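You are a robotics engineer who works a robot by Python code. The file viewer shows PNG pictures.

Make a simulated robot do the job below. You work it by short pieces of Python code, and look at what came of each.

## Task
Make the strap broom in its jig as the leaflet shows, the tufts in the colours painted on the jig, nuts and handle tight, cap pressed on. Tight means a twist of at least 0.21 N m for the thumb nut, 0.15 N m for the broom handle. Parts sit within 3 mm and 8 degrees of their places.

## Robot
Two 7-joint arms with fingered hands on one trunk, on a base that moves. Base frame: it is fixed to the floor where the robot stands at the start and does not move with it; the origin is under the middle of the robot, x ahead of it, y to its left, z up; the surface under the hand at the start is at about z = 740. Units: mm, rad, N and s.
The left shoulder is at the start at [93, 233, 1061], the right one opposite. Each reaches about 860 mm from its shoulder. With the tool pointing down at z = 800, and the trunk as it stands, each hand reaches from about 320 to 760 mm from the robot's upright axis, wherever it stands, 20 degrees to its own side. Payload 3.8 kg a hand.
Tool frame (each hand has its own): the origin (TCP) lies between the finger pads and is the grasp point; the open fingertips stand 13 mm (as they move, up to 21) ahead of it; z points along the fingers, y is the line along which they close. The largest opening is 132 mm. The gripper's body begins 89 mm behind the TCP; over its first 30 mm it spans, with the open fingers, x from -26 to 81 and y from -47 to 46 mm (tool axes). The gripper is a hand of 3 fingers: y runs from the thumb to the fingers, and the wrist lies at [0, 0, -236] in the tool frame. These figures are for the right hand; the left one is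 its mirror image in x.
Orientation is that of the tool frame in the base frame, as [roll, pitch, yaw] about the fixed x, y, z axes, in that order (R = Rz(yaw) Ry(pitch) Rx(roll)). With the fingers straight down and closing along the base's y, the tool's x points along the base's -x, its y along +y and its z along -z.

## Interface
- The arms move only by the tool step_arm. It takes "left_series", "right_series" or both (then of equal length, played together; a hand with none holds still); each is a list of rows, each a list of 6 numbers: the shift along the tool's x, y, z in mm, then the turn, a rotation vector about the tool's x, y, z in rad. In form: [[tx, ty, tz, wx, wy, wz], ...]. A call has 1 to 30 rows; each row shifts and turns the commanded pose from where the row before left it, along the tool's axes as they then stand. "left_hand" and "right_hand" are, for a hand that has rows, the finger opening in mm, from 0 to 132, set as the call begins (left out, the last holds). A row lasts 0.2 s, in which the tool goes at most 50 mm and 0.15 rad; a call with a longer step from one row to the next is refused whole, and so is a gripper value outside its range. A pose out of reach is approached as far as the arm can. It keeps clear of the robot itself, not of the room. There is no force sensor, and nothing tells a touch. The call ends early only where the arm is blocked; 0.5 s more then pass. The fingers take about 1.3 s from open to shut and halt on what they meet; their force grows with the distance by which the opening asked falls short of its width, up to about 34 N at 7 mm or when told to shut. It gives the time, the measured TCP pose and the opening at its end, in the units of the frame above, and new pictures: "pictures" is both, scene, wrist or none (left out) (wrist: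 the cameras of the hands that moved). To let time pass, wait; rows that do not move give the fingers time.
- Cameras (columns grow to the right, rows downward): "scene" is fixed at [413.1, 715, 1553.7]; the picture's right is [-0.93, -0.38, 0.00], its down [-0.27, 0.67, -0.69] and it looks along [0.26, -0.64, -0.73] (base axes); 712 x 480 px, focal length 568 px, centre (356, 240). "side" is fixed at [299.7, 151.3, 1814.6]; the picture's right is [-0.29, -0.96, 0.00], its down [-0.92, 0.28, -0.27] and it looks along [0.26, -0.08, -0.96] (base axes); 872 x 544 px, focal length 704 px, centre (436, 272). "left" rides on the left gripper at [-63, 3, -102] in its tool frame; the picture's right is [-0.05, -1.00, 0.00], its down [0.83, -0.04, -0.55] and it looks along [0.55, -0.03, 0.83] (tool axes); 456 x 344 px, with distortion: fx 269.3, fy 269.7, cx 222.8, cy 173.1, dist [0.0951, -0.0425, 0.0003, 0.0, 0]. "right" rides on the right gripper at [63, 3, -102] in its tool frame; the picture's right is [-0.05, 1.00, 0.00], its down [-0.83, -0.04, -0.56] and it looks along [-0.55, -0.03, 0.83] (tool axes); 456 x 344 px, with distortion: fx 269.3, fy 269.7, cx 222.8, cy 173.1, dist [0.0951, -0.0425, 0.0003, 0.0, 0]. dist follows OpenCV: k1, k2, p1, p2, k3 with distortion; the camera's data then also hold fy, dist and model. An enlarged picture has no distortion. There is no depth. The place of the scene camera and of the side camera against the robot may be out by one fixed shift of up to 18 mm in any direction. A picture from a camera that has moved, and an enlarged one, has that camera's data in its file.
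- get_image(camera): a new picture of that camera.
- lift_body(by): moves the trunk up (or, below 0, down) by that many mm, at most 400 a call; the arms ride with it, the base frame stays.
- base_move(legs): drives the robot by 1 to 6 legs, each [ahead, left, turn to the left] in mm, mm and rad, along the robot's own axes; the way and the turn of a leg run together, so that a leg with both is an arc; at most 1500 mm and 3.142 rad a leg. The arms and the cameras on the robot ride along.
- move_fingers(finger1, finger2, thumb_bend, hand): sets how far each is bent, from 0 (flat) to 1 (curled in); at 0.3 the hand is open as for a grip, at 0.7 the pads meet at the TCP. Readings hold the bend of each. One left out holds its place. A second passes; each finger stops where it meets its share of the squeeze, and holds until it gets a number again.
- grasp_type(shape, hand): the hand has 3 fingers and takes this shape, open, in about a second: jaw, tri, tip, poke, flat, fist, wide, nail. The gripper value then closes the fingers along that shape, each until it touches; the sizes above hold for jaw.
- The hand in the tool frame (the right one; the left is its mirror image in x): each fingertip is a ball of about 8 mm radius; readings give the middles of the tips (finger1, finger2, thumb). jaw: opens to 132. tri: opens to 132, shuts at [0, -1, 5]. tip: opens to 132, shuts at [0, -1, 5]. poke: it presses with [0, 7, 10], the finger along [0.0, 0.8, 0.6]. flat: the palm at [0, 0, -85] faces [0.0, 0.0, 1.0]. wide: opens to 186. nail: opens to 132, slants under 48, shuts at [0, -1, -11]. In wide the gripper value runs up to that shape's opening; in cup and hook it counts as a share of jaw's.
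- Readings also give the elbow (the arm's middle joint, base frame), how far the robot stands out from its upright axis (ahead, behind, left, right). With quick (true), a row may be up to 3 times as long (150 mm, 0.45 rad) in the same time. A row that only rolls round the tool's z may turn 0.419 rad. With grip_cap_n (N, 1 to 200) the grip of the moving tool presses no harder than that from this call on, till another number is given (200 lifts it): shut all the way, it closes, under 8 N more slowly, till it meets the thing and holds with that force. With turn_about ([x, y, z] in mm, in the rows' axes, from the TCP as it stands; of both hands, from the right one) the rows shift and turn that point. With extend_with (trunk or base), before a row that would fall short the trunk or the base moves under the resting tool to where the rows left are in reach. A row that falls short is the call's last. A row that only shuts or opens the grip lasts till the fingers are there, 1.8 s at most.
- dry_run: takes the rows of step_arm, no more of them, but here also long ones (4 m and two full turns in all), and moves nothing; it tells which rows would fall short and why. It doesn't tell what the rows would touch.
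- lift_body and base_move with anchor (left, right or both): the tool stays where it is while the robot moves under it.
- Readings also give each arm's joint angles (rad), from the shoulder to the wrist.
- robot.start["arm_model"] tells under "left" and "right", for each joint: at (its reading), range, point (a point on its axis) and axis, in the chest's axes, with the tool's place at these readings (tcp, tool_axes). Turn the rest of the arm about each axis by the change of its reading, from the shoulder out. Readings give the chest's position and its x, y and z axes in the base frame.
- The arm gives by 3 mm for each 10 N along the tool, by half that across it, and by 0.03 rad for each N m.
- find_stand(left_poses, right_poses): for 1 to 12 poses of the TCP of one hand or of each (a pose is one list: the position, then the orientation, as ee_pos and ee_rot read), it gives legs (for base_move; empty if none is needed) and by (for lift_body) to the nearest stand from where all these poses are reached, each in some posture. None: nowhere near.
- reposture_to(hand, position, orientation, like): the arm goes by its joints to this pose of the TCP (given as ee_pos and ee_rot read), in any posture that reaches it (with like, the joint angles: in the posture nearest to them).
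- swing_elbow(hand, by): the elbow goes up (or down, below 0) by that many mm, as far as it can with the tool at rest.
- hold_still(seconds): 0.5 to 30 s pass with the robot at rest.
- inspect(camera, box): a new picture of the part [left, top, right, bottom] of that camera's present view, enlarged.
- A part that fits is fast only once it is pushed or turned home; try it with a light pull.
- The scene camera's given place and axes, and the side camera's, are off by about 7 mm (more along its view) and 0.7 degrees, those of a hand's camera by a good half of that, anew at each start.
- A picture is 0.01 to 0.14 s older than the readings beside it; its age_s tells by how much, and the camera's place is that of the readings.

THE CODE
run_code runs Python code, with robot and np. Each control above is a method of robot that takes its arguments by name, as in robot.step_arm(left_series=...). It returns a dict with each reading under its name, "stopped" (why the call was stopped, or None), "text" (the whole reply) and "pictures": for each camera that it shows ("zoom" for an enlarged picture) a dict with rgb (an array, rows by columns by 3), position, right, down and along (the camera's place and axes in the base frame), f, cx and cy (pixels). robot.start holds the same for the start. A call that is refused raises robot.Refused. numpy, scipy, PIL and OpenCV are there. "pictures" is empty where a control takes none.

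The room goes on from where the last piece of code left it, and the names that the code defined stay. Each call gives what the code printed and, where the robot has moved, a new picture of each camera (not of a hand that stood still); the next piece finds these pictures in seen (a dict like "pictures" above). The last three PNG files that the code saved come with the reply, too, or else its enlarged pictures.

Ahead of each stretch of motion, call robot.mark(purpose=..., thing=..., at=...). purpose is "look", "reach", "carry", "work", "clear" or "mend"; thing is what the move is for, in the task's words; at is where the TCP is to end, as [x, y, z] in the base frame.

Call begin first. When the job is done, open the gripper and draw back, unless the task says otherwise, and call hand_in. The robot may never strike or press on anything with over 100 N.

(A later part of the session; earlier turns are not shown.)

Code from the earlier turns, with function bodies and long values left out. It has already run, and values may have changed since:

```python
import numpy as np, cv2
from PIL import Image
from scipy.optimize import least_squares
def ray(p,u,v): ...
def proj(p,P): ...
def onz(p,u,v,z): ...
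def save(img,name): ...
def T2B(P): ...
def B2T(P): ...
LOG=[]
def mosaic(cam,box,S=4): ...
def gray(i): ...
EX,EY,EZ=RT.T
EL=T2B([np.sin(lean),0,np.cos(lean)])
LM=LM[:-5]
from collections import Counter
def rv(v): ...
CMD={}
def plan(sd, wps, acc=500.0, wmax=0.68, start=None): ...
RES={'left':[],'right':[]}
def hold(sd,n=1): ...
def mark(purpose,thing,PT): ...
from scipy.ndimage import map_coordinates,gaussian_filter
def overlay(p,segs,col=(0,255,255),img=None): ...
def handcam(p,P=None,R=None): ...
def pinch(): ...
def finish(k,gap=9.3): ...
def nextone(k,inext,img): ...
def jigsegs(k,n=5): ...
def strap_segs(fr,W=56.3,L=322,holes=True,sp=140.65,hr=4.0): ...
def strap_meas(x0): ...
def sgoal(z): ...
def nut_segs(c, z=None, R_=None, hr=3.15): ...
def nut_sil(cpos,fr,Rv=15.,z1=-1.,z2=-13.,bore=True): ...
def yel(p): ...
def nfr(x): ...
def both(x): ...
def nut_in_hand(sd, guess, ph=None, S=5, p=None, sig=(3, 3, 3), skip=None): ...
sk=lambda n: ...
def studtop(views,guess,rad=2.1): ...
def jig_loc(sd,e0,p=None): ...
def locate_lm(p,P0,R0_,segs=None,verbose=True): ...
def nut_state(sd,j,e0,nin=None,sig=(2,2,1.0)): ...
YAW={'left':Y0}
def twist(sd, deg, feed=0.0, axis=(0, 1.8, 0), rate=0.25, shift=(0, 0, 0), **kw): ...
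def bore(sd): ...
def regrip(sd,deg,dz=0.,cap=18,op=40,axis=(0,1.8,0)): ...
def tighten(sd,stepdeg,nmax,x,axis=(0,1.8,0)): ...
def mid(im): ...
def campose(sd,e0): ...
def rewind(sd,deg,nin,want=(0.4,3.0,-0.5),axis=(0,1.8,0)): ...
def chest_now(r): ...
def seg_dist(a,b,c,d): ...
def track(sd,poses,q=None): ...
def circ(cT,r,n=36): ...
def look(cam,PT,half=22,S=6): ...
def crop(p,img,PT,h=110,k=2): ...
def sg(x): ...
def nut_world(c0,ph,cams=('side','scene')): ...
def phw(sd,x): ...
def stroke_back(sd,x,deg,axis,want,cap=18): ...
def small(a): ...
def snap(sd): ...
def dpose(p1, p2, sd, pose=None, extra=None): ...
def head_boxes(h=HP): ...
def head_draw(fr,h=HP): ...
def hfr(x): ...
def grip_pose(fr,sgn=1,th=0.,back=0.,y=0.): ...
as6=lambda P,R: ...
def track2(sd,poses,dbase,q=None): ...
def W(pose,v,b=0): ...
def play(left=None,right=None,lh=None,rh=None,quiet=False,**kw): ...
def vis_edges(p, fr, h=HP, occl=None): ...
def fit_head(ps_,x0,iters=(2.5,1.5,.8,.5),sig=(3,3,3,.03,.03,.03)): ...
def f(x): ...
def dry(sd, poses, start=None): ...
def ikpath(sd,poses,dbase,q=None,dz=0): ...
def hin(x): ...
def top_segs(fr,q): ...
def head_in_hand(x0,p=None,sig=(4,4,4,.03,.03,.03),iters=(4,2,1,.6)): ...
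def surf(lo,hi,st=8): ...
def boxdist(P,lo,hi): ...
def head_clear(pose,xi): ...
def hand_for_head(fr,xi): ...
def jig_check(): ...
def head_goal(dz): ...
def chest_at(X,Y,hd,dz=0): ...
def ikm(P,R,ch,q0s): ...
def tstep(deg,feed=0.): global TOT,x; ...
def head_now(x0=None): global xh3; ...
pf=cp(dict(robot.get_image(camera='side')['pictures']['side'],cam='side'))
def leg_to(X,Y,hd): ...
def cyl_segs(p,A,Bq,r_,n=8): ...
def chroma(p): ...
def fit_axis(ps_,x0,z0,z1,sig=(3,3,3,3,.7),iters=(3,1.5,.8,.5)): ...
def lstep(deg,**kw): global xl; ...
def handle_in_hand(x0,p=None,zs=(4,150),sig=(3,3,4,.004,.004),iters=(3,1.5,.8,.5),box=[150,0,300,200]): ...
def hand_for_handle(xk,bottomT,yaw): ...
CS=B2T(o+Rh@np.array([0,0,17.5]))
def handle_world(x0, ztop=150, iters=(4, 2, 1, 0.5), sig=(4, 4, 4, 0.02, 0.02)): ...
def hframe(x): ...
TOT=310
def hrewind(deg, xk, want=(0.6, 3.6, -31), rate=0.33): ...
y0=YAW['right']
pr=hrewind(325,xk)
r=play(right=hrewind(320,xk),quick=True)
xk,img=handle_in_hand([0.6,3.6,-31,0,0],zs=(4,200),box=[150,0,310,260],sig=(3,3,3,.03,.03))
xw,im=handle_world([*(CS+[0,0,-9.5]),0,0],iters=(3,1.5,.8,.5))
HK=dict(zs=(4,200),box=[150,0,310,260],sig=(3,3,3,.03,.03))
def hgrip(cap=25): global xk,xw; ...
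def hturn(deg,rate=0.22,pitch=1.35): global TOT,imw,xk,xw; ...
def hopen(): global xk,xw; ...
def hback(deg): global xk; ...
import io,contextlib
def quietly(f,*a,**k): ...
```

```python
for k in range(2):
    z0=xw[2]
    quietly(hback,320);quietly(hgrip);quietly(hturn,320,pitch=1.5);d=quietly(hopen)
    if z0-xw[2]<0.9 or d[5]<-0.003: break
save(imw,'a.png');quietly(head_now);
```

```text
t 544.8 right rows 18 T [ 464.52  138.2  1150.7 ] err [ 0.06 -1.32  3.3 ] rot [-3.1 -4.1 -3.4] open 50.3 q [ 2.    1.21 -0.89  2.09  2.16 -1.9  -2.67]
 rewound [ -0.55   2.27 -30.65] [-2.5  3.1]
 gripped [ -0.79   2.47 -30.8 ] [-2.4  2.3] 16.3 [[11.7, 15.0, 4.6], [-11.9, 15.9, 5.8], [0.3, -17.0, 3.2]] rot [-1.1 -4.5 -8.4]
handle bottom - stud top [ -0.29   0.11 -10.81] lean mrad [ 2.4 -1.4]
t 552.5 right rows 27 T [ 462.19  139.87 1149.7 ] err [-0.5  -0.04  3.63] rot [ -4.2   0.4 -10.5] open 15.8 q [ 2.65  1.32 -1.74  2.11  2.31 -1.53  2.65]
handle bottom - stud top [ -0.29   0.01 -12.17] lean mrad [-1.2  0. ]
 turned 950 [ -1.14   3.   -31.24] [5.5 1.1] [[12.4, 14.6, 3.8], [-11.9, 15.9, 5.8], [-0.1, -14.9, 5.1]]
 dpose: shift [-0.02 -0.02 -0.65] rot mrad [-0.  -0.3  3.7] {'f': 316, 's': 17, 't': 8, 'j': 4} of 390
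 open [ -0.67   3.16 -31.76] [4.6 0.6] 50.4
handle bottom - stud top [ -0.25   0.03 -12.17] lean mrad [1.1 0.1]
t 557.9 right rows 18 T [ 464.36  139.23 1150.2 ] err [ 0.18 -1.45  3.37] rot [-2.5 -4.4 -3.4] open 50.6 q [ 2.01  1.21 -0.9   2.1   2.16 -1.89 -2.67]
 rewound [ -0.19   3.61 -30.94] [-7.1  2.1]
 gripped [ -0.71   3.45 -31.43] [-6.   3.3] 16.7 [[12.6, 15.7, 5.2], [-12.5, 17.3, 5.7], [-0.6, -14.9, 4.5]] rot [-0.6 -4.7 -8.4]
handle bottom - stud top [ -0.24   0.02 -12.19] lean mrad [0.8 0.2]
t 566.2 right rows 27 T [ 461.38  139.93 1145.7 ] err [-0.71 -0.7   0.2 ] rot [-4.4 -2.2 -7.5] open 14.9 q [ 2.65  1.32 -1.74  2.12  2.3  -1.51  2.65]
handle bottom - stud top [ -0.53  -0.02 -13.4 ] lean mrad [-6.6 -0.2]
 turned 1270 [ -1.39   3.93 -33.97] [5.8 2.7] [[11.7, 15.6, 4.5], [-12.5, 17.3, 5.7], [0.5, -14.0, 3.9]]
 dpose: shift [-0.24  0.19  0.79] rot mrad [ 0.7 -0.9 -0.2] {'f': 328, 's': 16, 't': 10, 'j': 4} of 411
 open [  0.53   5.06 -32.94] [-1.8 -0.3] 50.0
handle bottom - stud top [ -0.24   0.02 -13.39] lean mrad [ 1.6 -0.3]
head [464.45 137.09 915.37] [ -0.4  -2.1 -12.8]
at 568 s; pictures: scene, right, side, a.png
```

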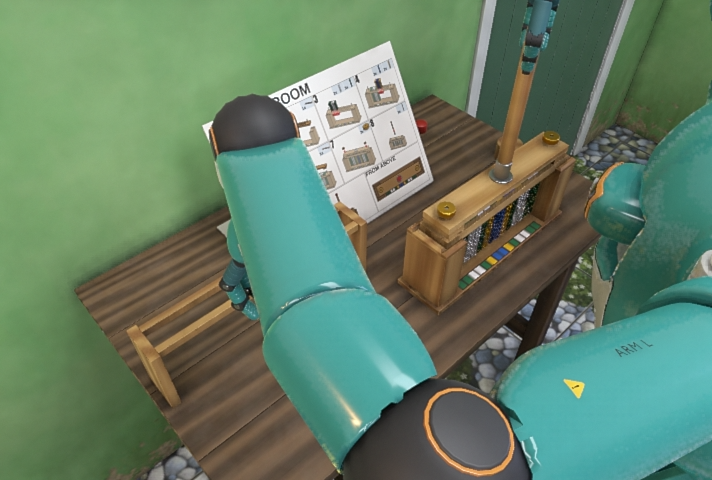

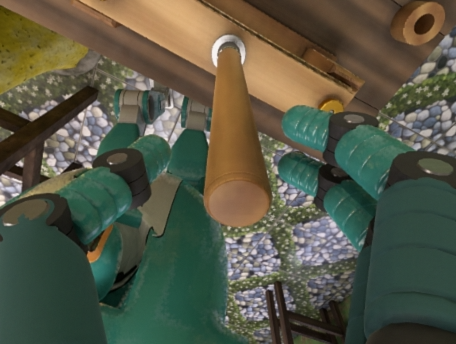

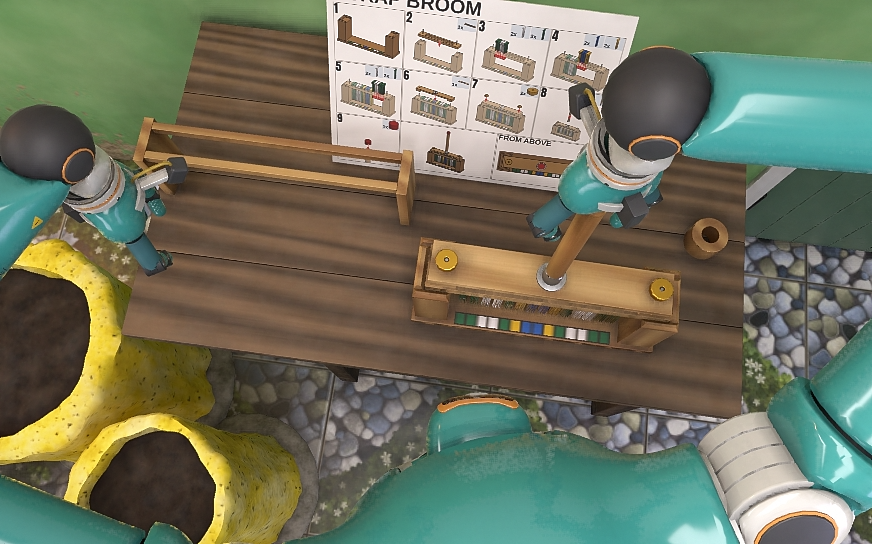

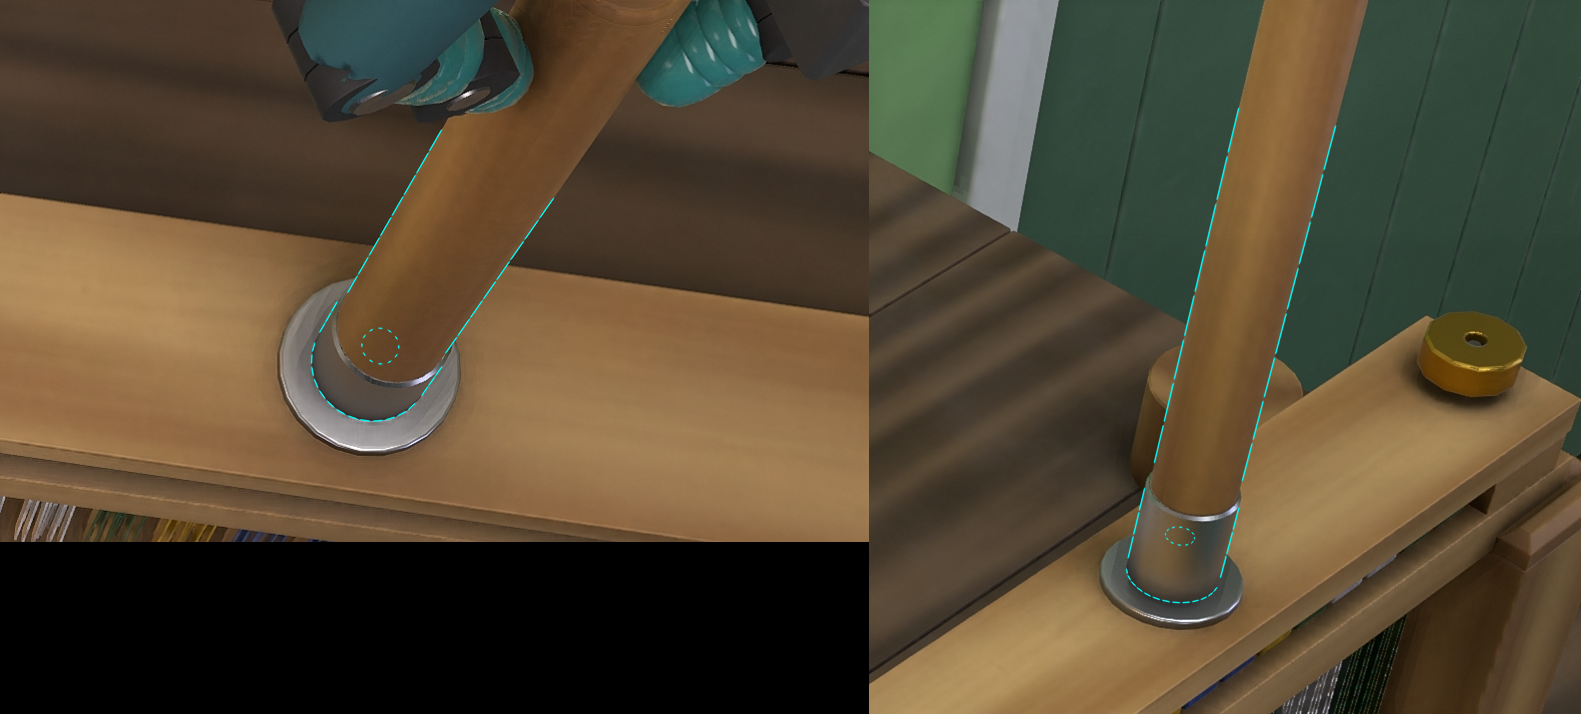

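```python
from scipy.ndimage import gaussian_filter1d
def grain():
    p=mosaic('right',[170,60,300,230],6);q=handcam(p,np.zeros(3),np.eye(3))
    D=np.array([xk[3],xk[4],1.]);a=np.radians(np.arange(-65,65.1,.5));z=np.arange(3,90,.5)
    X=xk[:3]+z[:,None,None]*D+12*np.stack([np.cos(a),np.sin(a),0*a],1)[None]
    uv=proj(q,X.reshape(-1,3))-.5;g=np.log(gray(p['rgb']).astype(float)+3)
    U=map_coordinates(g,[uv[:,1],uv[:,0]],order=1).reshape(len(z),-1)
    return gaussian_filter(U-gaussian_filter1d(U,10,axis=1),(4,1))
def gshift(A,Bq):
    sc=[]
    for s_ in range(-130,31):
        a=A[:,max(0,-s_)+20:A.shape[1]-max(0,s_)-20];b=Bq[:,max(0,s_)+20:A.shape[1]-max(0,-s_)-20]
        a=np.clip(a,-.02,.02);b=np.clip(b,-.02,.02);sc.append((a*b).sum()/np.sqrt((a*a).sum()*(b*b).sum()))
    i=int(np.argmax(sc));return (i-130)*.5,round(sc[i],2)
gi=lambda U:np.repeat(np.clip(128+U*3000,0,255).astype(np.uint8)[...,None],3,2)
quietly(hback,320);quietly(hgrip,34);GR=[grain()]
quietly(hturn,175,pitch=1.5);GR.append(grain());print(gshift(GR[0],GR[1]))
save(cv2.resize(np.vstack([gi(u) for u in GR]),None,fx=2,fy=2),'a.png')
```

```text
t 572.2 right rows 18 T [ 464.43  140.04 1148.1 ] err [-0.96 -0.25  0.66] rot [-4.3 -0.5 -8.4] open 50.0 q [ 2.    1.21 -0.91  2.1   2.15 -1.88 -2.67]
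 rewound [  0.18   3.33 -31.55] [-4.2 -1. ]
 gripped [ -0.09   3.76 -31.89] [-4.  -2.4] 15.5 [[12.0, 15.3, 5.8], [-11.5, 16.0, 4.9], [0.6, -14.5, 2.9]] rot [ -4.1   0.5 -13.4]
handle bottom - stud top [ -0.23   0.   -13.41] lean mrad [ 1.7 -0.9]
t 577.8 right rows 15 T [ 463.55  133.66 1146.4 ] err [-0.58  0.25 -0.31] rot [ 0.1  1.2 -2.2] open 15.4 q [ 2.34  1.33 -1.39  2.12  2.23 -1.66  0.21]
handle bottom - stud top [  0.19  -0.16 -14.64] lean mrad [ 1.7 -0.2]
 turned 1445 [ -0.41   3.84 -31.61] [3.3 3.6] [[12.1, 15.1, 3.8], [-11.5, 16.0, 4.9], [0.6, -14.5, 2.9]]
(-5.5, np.float64(0.26))
at 578 s; pictures: scene, right, side, a.png
```

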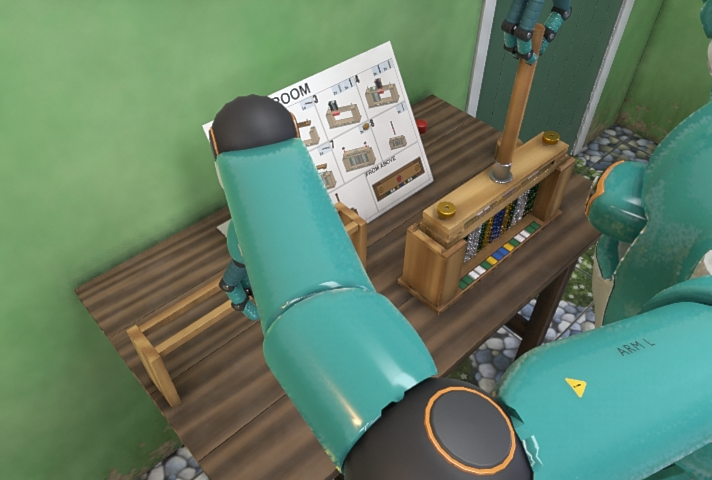

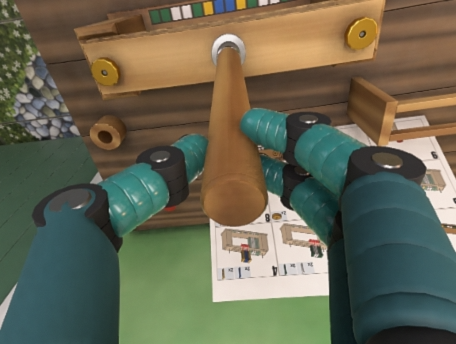

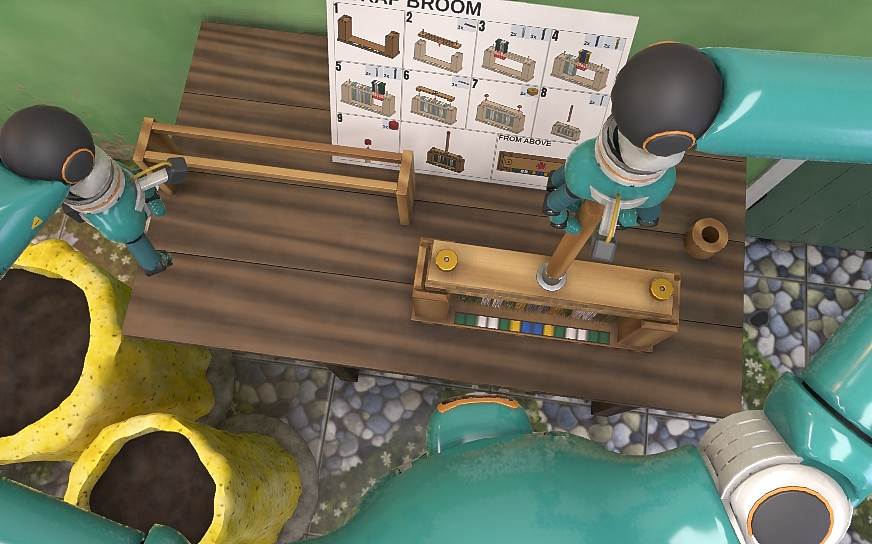

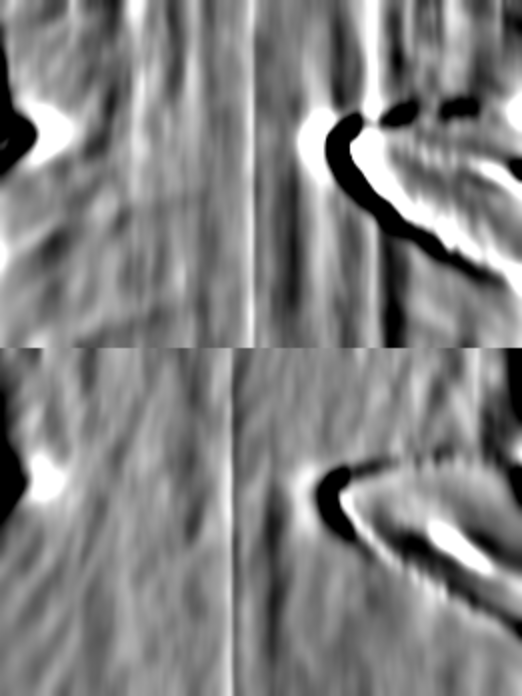

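```python
for k in range(2):
    quietly(hturn,30,rate=0.15,pitch=1.0);GR.append(grain());s_=gshift(GR[-2],GR[-1]);print('slip',s_)
    if s_[0]<-12: break
save(cv2.resize(np.vstack([gi(u) for u in GR[1:]]),None,fx=2,fy=1.5),'a.png');save(imw,'b.png');quietly(head_now);
```

```text
t 579.2 right rows 5 T [ 462.28  134.72 1147.7 ] err [-0.16  0.68  1.08] rot [ 4.6 -4.2 -7.7] open 15.1 q [ 2.43  1.34 -1.48  2.13  2.25 -1.62  0.72]
handle bottom - stud top [  0.75  -0.16 -14.21] lean mrad [13.5 -0.3]
 turned 1475 [ -4.79   4.94 -31.75] [13.2 -9.6] [[11.3, 10.8, 3.6], [-12.1, 19.3, 6.4], [-0.4, -12.5, 2.4]]
slip (-25.0, np.float64(0.39))
head [465.28 136.98 915.69] [  0.2  11.3 -11.4]
at 579 s; pictures: scene, right, side, a.png, b.png
```

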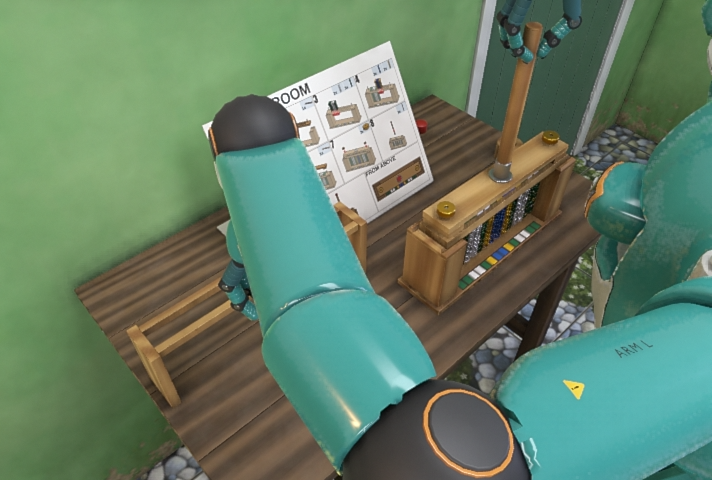

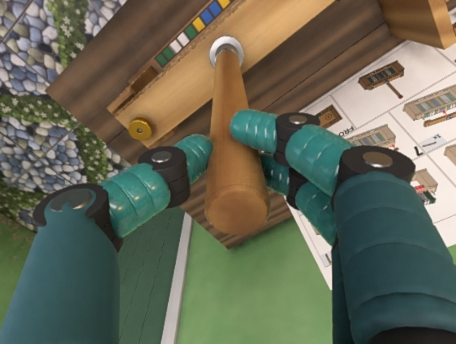

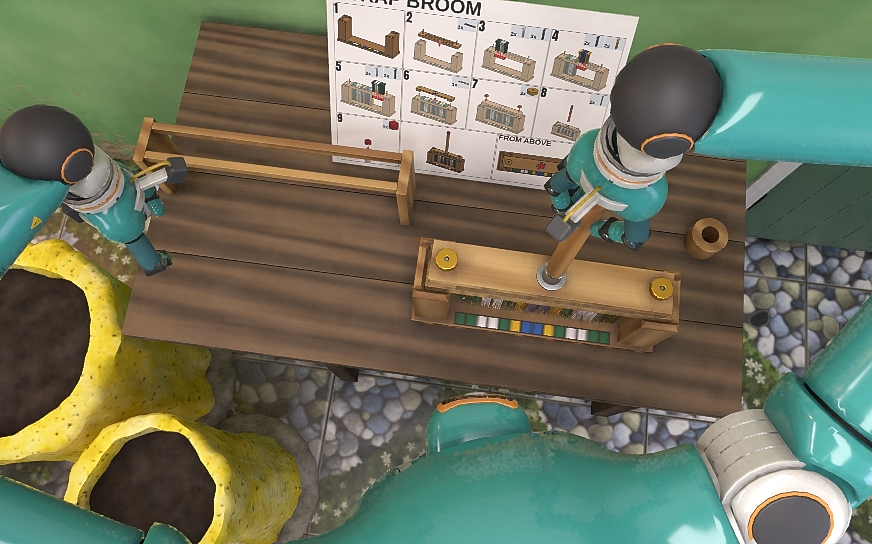

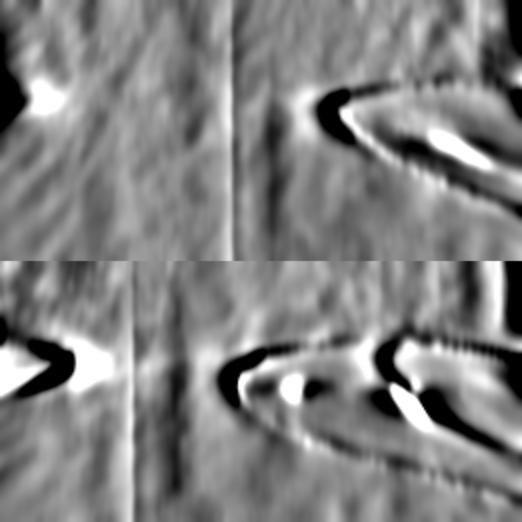

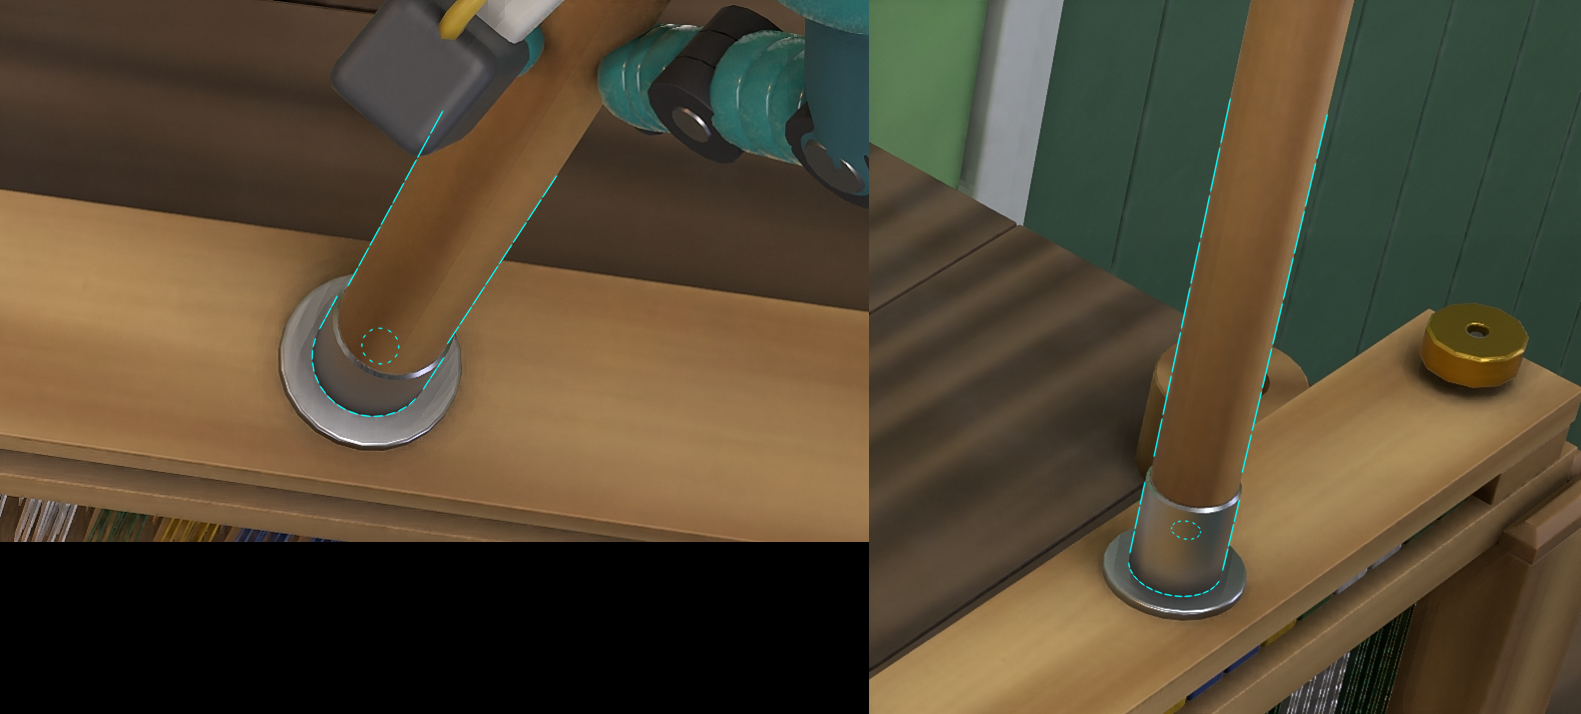

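```python
d=quietly(hopen);quietly(head_now)
for r_ in LOG[-5:]: print(r_['t'],r_['right_ee_rot'],r_['right_opening'],r_['right_joint angles'])
GR.append(grain());print(gshift(GR[-2],GR[-1]))
save(cv2.resize(np.vstack([gi(u) for u in GR[1:]]),None,fx=2,fy=1.5),'a.png')
```

```text
dpose: shift [ 0.5  -2.06 -0.21] rot mrad [-2.9  1.8 -8.5] {'t': 60, 'f': 180, 'j': 2, 's': 2} of 397
 open [  0.15   4.04 -38.33] [3.1 1.1] 50.6
handle bottom - stud top [  0.1   -0.14 -14.66] lean mrad [-0.1  0.7]
head [464.66 136.99 915.36] [ -0.3  -1.7 -11.5]
572.2 [3.14, -0.005, -0.622] 50.0 [2.002, 1.211, -0.913, 2.1, 2.154, -1.88, -2.669]
574.2 [3.14, -0.004, -0.627] 15.5 [2.004, 1.213, -0.915, 2.101, 2.154, -1.88, -2.665]
577.8 [-3.139, -0.005, 2.613] 15.4 [2.344, 1.335, -1.391, 2.121, 2.232, -1.656, 0.206]
579.2 [3.138, -0.003, 2.084] 15.1 [2.426, 1.342, -1.477, 2.129, 2.25, -1.616, 0.717]
580.6 [-3.14, -0.001, 2.079] 50.6 [2.426, 1.344, -1.478, 2.128, 2.251, -1.621, 0.719]
(0.0, np.float64(0.31))
at 581 s; pictures: scene, right, side, a.png
```

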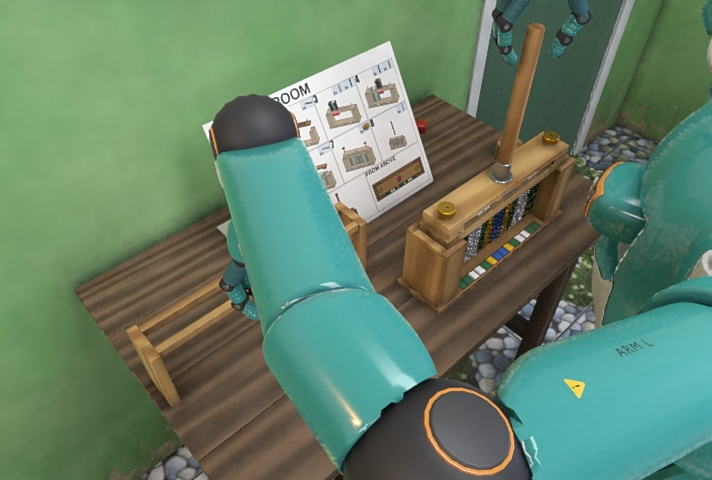

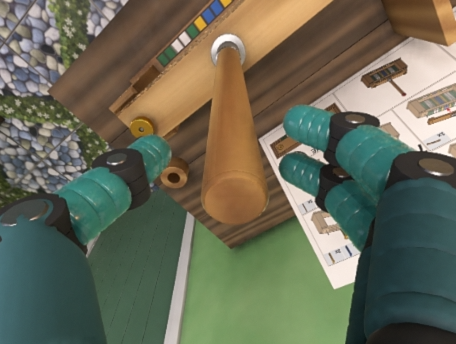

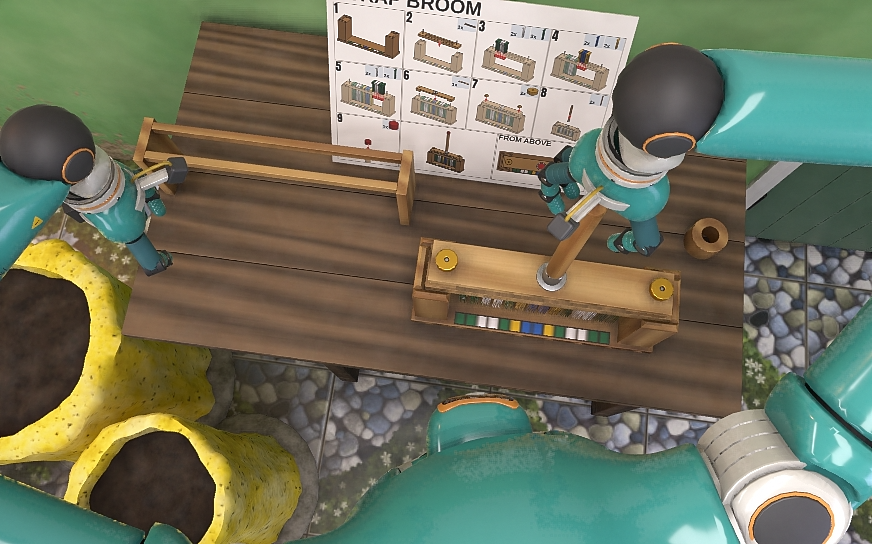

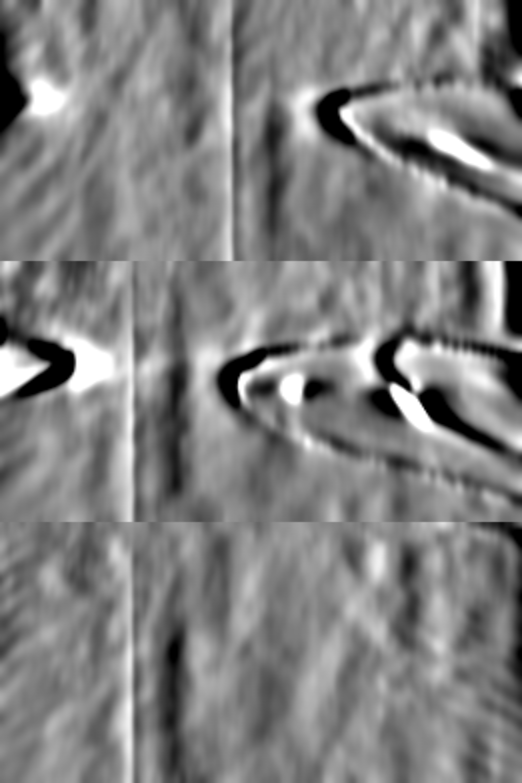

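```python
import os
fs=sorted(os.listdir('.'));print(len(fs),fs[-12:],os.getcwd())
print(EX,EY,EZ,EL)
print([ (B2T(l[0]).round(),l[3]) for l in LM if l[3]=='leaf'][:5],B2T(LM[[l[3] for l in LM].index('leaf')][1]),B2T(LM[[l[3] for l in LM].index('leaf')][2]))
```

```text
10 ['.link', '.mark', '.new', '.shown', 'a.png', 'b.png', 'c.png', 'now.json', 'pics', 'printed.txt'] /workdir/runs/start0
[ 0.91 -0.43 -0.  ] [0.43 0.91 0.  ] [ 0. -0.  1.] [ 0.44 -0.21  0.87]
[(array([786., 273., 967.]), 'leaf'), (array([742., 172., 889.]), 'leaf'), (array([787., 373., 968.]), 'leaf'), (array([743., 475., 891.]), 'leaf'), (array([748., 273., 899.]), 'leaf')] [0. 1. 0.] [ 0.49 -0.    0.87]
at 581 s; pictures: none, as the robot has not moved
```

```python
fs=sorted(os.listdir('pics'),key=lambda s:(len(s.split('_')[0]),s));print(len(fs));print([f for f in fs if 'zoom' not in f][-14:]);print(fs[-70:])
im_=Image.open('pics/'+[f for f in fs if 'zoom' in f][-1]);print(im_.info)
```

```text
5340
['2530_side.json', '2530_side.png', '2558_side.json', '2558_side.png', '2560_scene.json', '2560_scene.png', '2581_left.json', '2581_left.png', '2581_right.json', '2581_right.png', '2581_scene.json', '2581_scene.png', '2581_side.json', '2581_side.png']
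['2550_zoom.json', '2550_zoom.png', '2551_zoom.json', '2551_zoom.png', '2552_zoom.json', '2552_zoom.png', '2553_zoom.json', '2553_zoom.png', '2554_zoom.json', '2554_zoom.png', '2555_zoom.json', '2555_zoom.png', '2556_zoom.json', '2556_zoom.png', '2557_zoom.json', '2557_zoom.png', '2558_side.json', '2558_side.png', '2559_zoom.json', '2559_zoom.png', '2560_scene.json', '2560_scene.png', '2561_zoom.json', '2561_zoom.png', '2562_zoom.json', '2562_zoom.png', '2563_zoom.json', '2563_zoom.png', '2564_zoom.json', '2564_zoom.png', '2565_zoom.json', '2565_zoom.png', '2566_zoom.json', '2566_zoom.png', '2567_zoom.json', '2567_zoom.png', '2568_zoom.json', '2568_zoom.png', '2569_zoom.json', '2569_zoom.png', '2570_zoom.json', '2570_zoom.png', '2571_zoom.json', '2571_zoom.png', '2572_zoom.json', '2572_zoom.png', '2573_zoom.json', '2573_zoom.png', '2574_zoom.json', '2574_zoom.png', '2575_zoom.json', '2575_zoom.png', '2576_zoom.json', '2576_zoom.png', '2577_zoom.json', '2577_zoom.png', '2578_zoom.json', '2578_zoom.png', '2579_zoom.json', '2579_zoom.png', '2580_zoom.json', '2580_zoom.png', '2581_left.json', '2581_left.png', '2581_right.json', '2581_right.png', '2581_scene.json', '2581_scene.png', '2581_side.json', '2581_side.png']
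{}
at 581 s; pictures: none, as the robot has not moved
```

```python
import json
info=[]
for n in range(2470,2581):
    f_=f'pics/{n}_zoom.json'
    if os.path.exists(f_):
        j=json.load(open(f_));info.append((n,j))
print(info[0][1])
sel=[(n,j) for n,j in info if abs(j['f']-540)<25 and j['position'][2]<1400]
print([(n,np.round(j['position'],1).tolist(),round(j['cx']),round(j['cy'])) for n,j in sel])
```

```text
{'position': [529.1, -110.6, 1249.4], 'right': [-0.6282, -0.7781, 0.0024], 'down': [-0.6488, 0.5256, 0.5503], 'along': [-0.4294, 0.3441, -0.835], 'f': 1627.8, 'cx': -7.2, 'cy': 452.8, 'age_s': 0.035}
[(2531, [446.9, -17.3, 1249.0], 445, 349), (2532, [446.9, -17.3, 1249.0], 218, 345), (2533, [446.9, -17.3, 1249.0], -9, 349), (2534, [446.9, -17.3, 1249.0], 440, 176), (2535, [446.9, -17.3, 1249.0], 218, 176), (2536, [446.9, -17.3, 1249.0], 0, 176), (2537, [446.9, -17.3, 1249.0], 445, 2), (2538, [446.9, -17.3, 1249.0], 218, 6), (2539, [446.9, -17.3, 1249.0], -9, 2), (2541, [448.4, -19.6, 1250.7], 445, 349), (2542, [448.4, -19.6, 1250.7], 218, 345), (2543, [448.4, -19.6, 1250.7], -9, 349), (2544, [448.4, -19.6, 1250.7], 440, 176), (2545, [448.4, -19.6, 1250.7], 218, 176), (2546, [448.4, -19.6, 1250.7], 0, 176), (2547, [448.4, -19.6, 1250.7], 445, 2), (2548, [448.4, -19.6, 1250.7], 218, 6), (2549, [448.4, -19.6, 1250.7], -9, 2)]
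at 581 s; pictures: none, as the robot has not moved
```

```python
def tile(n):
    j=json.load(open(f'pics/{n}_zoom.json'));j={k:(np.array(v) if isinstance(v,list) else v) for k,v in j.items()};j['rgb']=np.array(Image.open(f'pics/{n}_zoom.png').convert('RGB'));j['cam']='right';return j
LN=np.cross(T2B(np.array([0,1.,0])),EL);L0=[l[0] for l in LM if l[3]=='leaf'][0]
def surf_point(o,d):
    at=lambda z:B2T(o+d*(z-o[2])/d[2])
    A=at(915.45);Cq=at(737.5);Bq=at(860)
    if 439<A[0]<491 and -20<A[1]<295: return A,'s'
    if 400<Bq[0]<530 and -70<Bq[1]<340: return None,'j'
    t=((L0-o)@LN)/(d@LN);Lp=B2T(o+t*d)
    if t>0 and 60<Lp[1]<495 and 740<Lp[2]<1006: return Lp,'l'
    if 335<Cq[0]<880 and -160<Cq[1]<780: return Cq,'t'
    F=at(0)
    if -1500<F[0]<880 and -650<F[1]<500: return F,'f'
    return None,'w'
def dpose2(pairs,pose):
    P,R=pose;O=[]
    for p1,p2 in pairs:
        q1=handcam(p1,P,R);g1,g2=[cv2.cvtColor(p['rgb'],cv2.COLOR_RGB2GRAY) for p in(p1,p2)];m=np.ones(g1.shape,np.uint8)*255
        for p in(p1,p2):
            a=p['rgb'].astype(int);bad=((a[...,1]>a[...,0]*1.25)&(a[...,2]>a[...,0]*1.15))|(a.max(2)<42)|((a[...,0]>2.2*a[...,2]))
            bad=cv2.morphologyEx(bad.astype(np.uint8),cv2.MORPH_OPEN,np.ones((9,9),np.uint8));m[cv2.dilate(bad,np.ones((29,29),np.uint8))>0]=0
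        m[:16]=0;m[-16:]=0;m[:,:16]=0;m[:,-16:]=0
        pts=cv2.goodFeaturesToTrack(g1,120,0.01,10,mask=m)
        if pts is None: continue
        pt2,st,er=cv2.calcOpticalFlowPyrLK(g1,g2,pts,None,winSize=(21,21),maxLevel=2);X=[];UV=[];K=[]
        for a,b,s in zip(pts[:,0],pt2[:,0],st[:,0]):
            o,d=ray(q1,a[0]+.5,a[1]+.5);A,k=surf_point(o,d)
            if s and A is not None: X.append(T2B(A));UV.append(b+.5);K.append(k)
        if X:O.append((p2,np.array(X),np.array(UV),K))
    res=lambda x:np.vstack([proj(handcam(p2,P+T2B(x[:3]),rv(T2B(x[3:]))@R),X)-UV for p2,X,UV,K in O])
    def f(x):
        e=res(x)/.15;n=np.linalg.norm(e,axis=1,keepdims=True);return (e/(1+(n/1.5)**2)**.35).ravel()
    so=least_squares(f,np.zeros(6),x_scale=[1,1,1,.002,.002,.002]);e=np.linalg.norm(res(so.x),axis=1);K=np.array(sum([o[3] for o in O],[]))
    print('shift',so.x[:3],'rot mrad',(so.x[3:]*1000).round(1),dict(Counter(K[e<.4].tolist())),'of',dict(Counter(K.tolist())));return so.x
dpose2([(tile(2531+k),tile(2541+k)) for k in range(9)],CMD['right']);
for r_ in LOG[-4:]: print(r_['t'],r_['chest position'],r_['chest axes'][0],r_['robot x, y, heading'])
```

```text
shift [ 0.45 -2.18 -0.06] rot mrad [-2.6  2.  -7.7] {'f': 17, 'l': 76, 's': 1} of {'f': 40, 's': 8, 'l': 110, 't': 4}
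574.2 [168.2, 107.2, 1148.4] [0.958, -0.0663, -0.279] [156.9, 108.3, -0.073]
577.8 [168.4, 107.8, 1152.5] [0.9611, -0.0666, -0.268] [156.9, 108.3, -0.073]
579.2 [169.2, 108.3, 1151.7] [0.9599, -0.0666, -0.2725] [156.9, 108.3, -0.073]
580.6 [168.9, 107.6, 1151.2] [0.9599, -0.0665, -0.2723] [156.9, 108.2, -0.073]
at 581 s; pictures: none, as the robot has not moved
```

```python
xk,img=handle_in_hand([0,3.7,-31.5,0,0],zs=(4,200),box=[150,0,310,260],sig=(3,3,1,.01,.01));print(xk,xk[3:]*1000)
r=play(right=hrewind(-45,xk,want=(0.8,3.6,xk[2]),rate=0.2),quick=True)
xk,img=handle_in_hand([0.8,3.6,xk[2],0,0],zs=(4,200),box=[150,0,310,260],sig=(3,3,1,.01,.01));print(xk,xk[3:]*1000,YAW['right'])
assert abs(xk[0])<3 and 1<xk[1]<7
HK['sig']=(3,3,1,.03,.03)
S0_=snap('right');quietly(hgrip,200);S1_=snap('right');dpose2([(S0_,S1_)],CMD['right']);GR=[grain()];print(LOG[-1]['right_joint angles'])
quietly(hturn,11,rate=0.07,pitch=0);GR.append(grain());print('slip',gshift(GR[-2],GR[-1]),LOG[-1]['right_joint angles'])
save(cv2.resize(np.vstack([gi(u) for u in GR]),None,fx=2,fy=1.5),'a.png')
```

```text
fit [(169, 0.035)]
[  0.3    4.05 -31.33   0.     0.  ] [1.4  1.16]
t 582.0 right rows 5 T [ 461.24  134.12 1147.2 ] err [ 0.14 -2.05  0.58] rot [ -3.2   1.5 -15.2] open 50.0 q [ 2.54  1.34 -1.6   2.13  2.28 -1.58  1.48]
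fit [(179, 0.04)]
[  1.35   3.9  -30.92  -0.     0.01] [-0.86  5.74] 10
 gripped [  1.52   3.52 -31.79] [-1.7  4.6] 16.4 [[12.1, 17.0, 4.4], [-12.4, 13.7, 3.6], [0.0, -12.7, 3.2]] rot [ -3.4   2.5 -10.2]
handle bottom - stud top [  0.04  -0.12 -14.6 ] lean mrad [-0.8  1.1]
shift [ 0.28  0.07 -0.93] rot mrad [ 0.5 -1.7  3.8] {'l': 20, 'f': 42, 't': 1} of {'l': 21, 'f': 42, 't': 1}
[2.536, 1.342, -1.599, 2.129, 2.279, -1.578, 1.475]
t 586.3 right rows 4 T [ 461.75  134.69 1147.4 ] err [ 0.36 -1.64  0.78] rot [-4.  -4.1  4.7] open 16.0 q [ 2.6   1.34 -1.66  2.13  2.29 -1.56  1.63]
handle bottom - stud top [  0.02   0.24 -14.49] lean mrad [3.3 0.6]
 turned 1486 [  2.13   3.93 -31.54] [-0.6 -5.2] [[12.1, 17.0, 4.4], [-11.8, 12.8, 3.8], [0.0, -12.7, 3.2]]
slip (-55.0, np.float64(0.31)) [2.597, 1.344, -1.658, 2.129, 2.29, -1.56, 1.634]
at 586 s; pictures: scene, right, side, a.png
```

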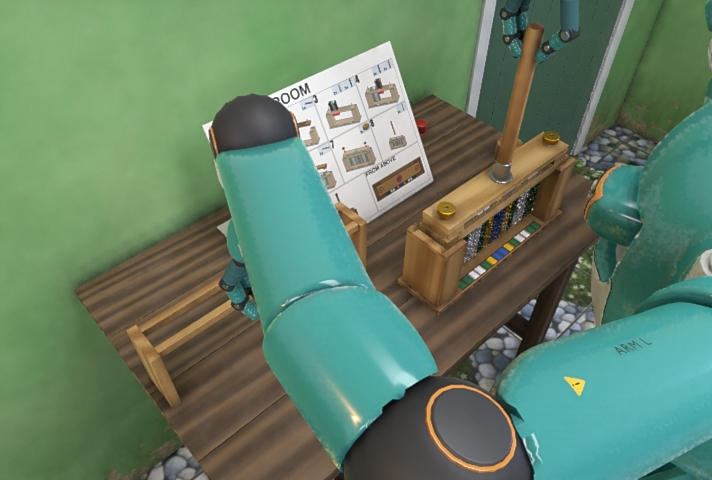

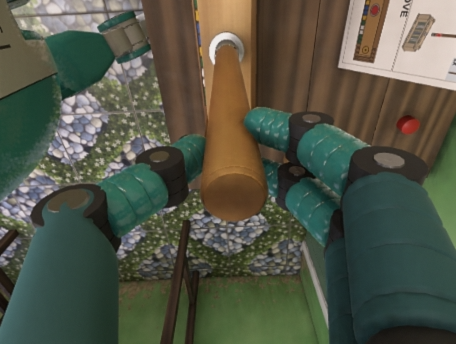

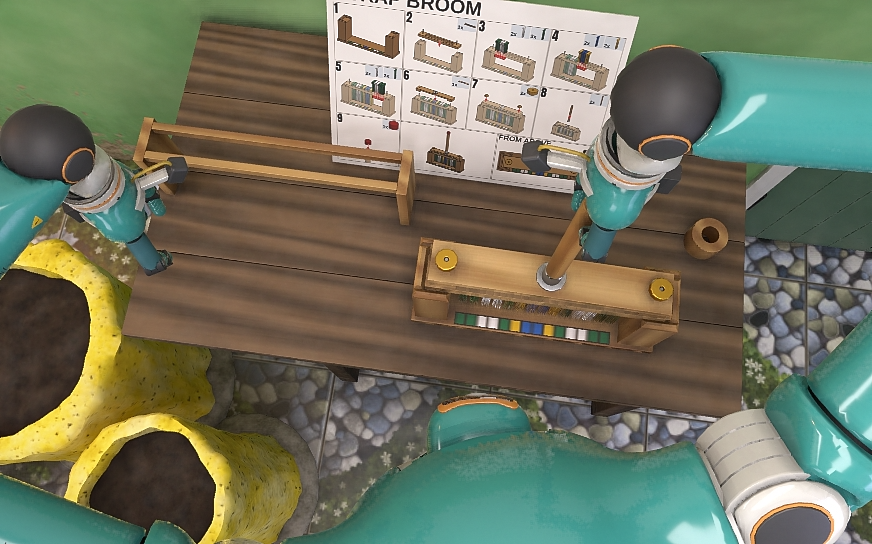

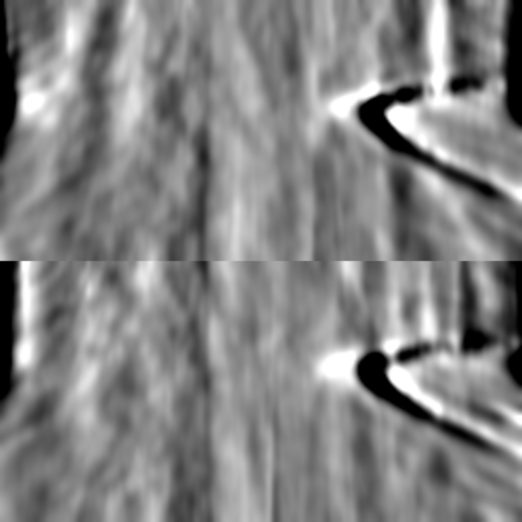

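```python
S0_=snap('right');mark('clear','broom handle',B2T(CMD['right'][0])+[0,0,70])
r=play(right=hold('right'),rh=52);S1_=snap('right');dpose2([(S0_,S1_)],CMD['right']);print(r['right_joint angles'])
xk,img=handle_in_hand(xk,**HK);print(xk,xk[3:]*1000)
xw,imw=handle_world(xw,iters=(3,1.5,.8,.5));quietly(head_now)
CAP=np.array([806.1,-49.0,761.7]);pp=[look(cam,CAP-[0,0,10],25) for cam in('side','scene')]
save(np.hstack([crop(p,i_,CAP-[0,0,10],100,2) for p in pp for i_ in(p['rgb'],overlay(p,circ(CAP,14.5)[::3]+circ(CAP*[1,1,0]+[0,0,737.5],14.5)[::3]))]),'a.png')
```

```text
t 588.3 right rows 1 T [ 461.66  134.87 1147.9 ] err [ 0.28 -1.46  1.28] rot [-2.  -3.1 -5.3] open 52.0 q [ 2.6   1.34 -1.66  2.13  2.29 -1.56  1.65]
shift [-0.09  0.03  0.67] rot mrad [ -0.8   1.6 -13.3] {'l': 9, 'f': 24, 't': 1} of {'l': 11, 'f': 26, 't': 1}
[2.597, 1.342, -1.658, 2.126, 2.292, -1.562, 1.646]
fit [(175, 0.021)]
[  2.17   2.88 -31.06  -0.    -0.  ] [-0.33 -0.51]
fit [(85, 0.029), (40, 0.06), (87, 0.069), (35, 0.05)]
handle bottom - stud top [ -0.12   0.24 -14.65] lean mrad [0.1 0.2]
head [464.57 136.58 915.06] [ -0.7  -3.7 -13.5]
at 588 s; pictures: scene, right, side, a.png
```

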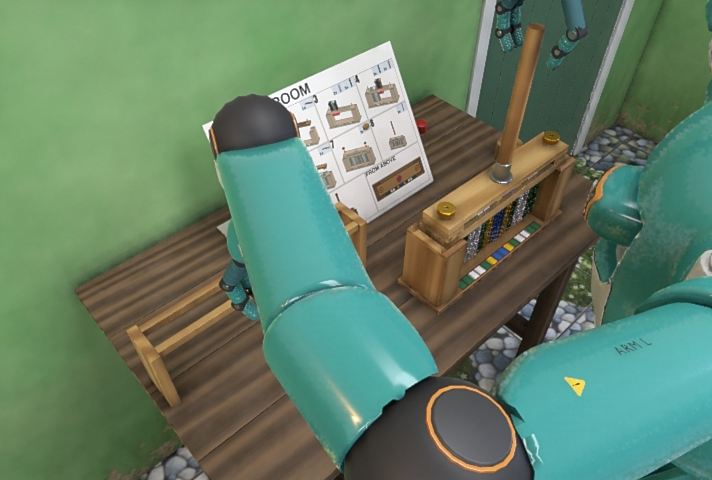

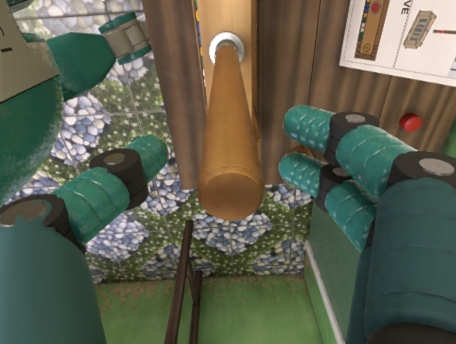

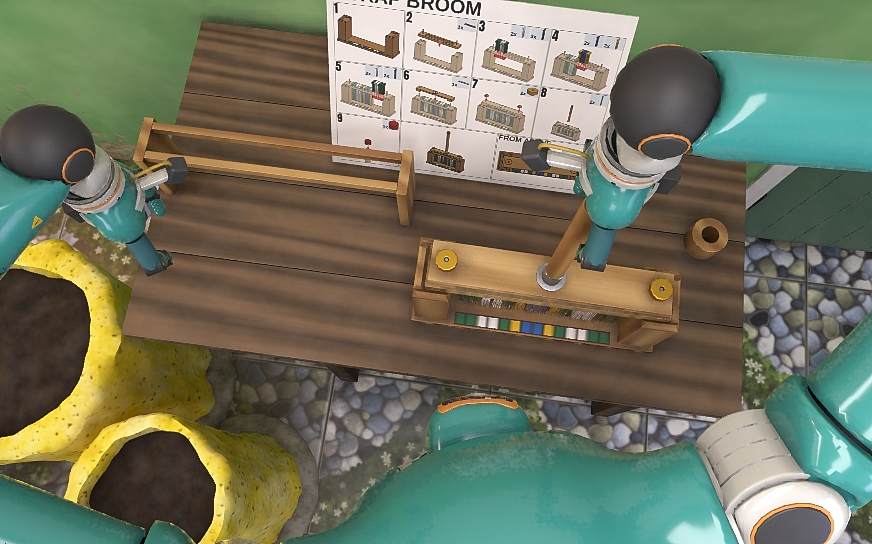

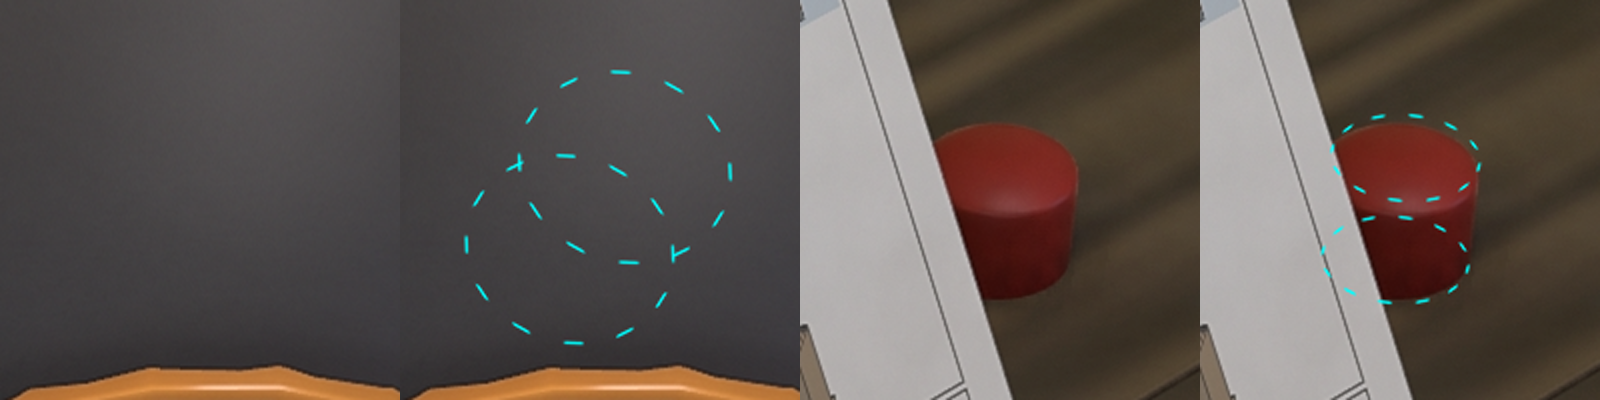

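```python
print([B2T(onz(pf,u,v,737.5)).round() for u,v in((747,88),(203,22),(741,417))],[B2T(onz(pf,u,v,0)).round() for u,v in((20,145),(130,167),(760,238))])
P,R=CMD['right'];P0=B2T(P);yw=100
G=CAP+[0,0,34]-np.array([-1,-1,1.5])
pr=plan('right',[(P0+[0,0,62],R,90,10),(P0+[90,-90,70],15,200,40),(np.array([745,-55,930.]),85,240,70),(G,yw,140,0)])
t=track('right',pr)
for i in list(range(0,len(pr),3))+[len(pr)-1]: print(B2T(pr[i][0]).round(),t[i][0],t[i][1][3].round())
print(len(pr),dry('right',pr+plan('right',[(G-[0,0,42],yw,100,0)],start=pr[-1])))
```

```text
[array([ 894., -187.,  738.]), array([894., 762., 738.]), array([ 337., -189.,  738.])] [array([ 907., 1529.,    0.]), array([ 884., 1207.,    0.]), array([ 912., -535.,    0.])]
[ 461.  136. 1156.] [ 2.61  1.34 -1.65  2.1   2.31 -1.58  1.63] [ 453. -163. 1369.]
[ 466.  132. 1209.] [ 2.67  1.32 -1.62  1.96  2.37 -1.71  1.57] [ 444. -161. 1380.]
[ 546.   53. 1210.] [ 2.56  1.5  -1.62  1.83  2.22 -1.86  1.04] [ 443. -208. 1343.]
[ 603.   19. 1140.] [ 2.37  1.58 -1.65  1.82  2.06 -1.75  0.51] [ 449. -228. 1309.]
[ 667.  -14. 1046.] [ 2.15  1.58 -1.72  1.73  1.92 -1.55 -0.08] [ 462. -232. 1279.]
[726. -44. 958.] [ 1.94  1.5  -1.77  1.52  1.88 -1.36 -0.66] [ 488. -216. 1249.]
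[770. -52. 876.] [ 1.76  1.34 -1.78  1.26  1.91 -1.21 -1.01] [ 519. -184. 1208.]
[803. -48. 803.] [ 1.6   1.13 -1.75  0.94  1.96 -1.14 -1.29] [ 542. -140. 1152.]
[807. -48. 794.] [ 1.58  1.1  -1.75  0.89  1.97 -1.14 -1.33] [ 544. -133. 1144.]
23 every row is in reach
right fingertips at the last pose, as now bent (base frame): [[704.0, -356.0, 749.0], [727.0, -363.0, 749.0], [697.0, -426.0, 750.0]]
at 588 s; pictures: scene, side
```

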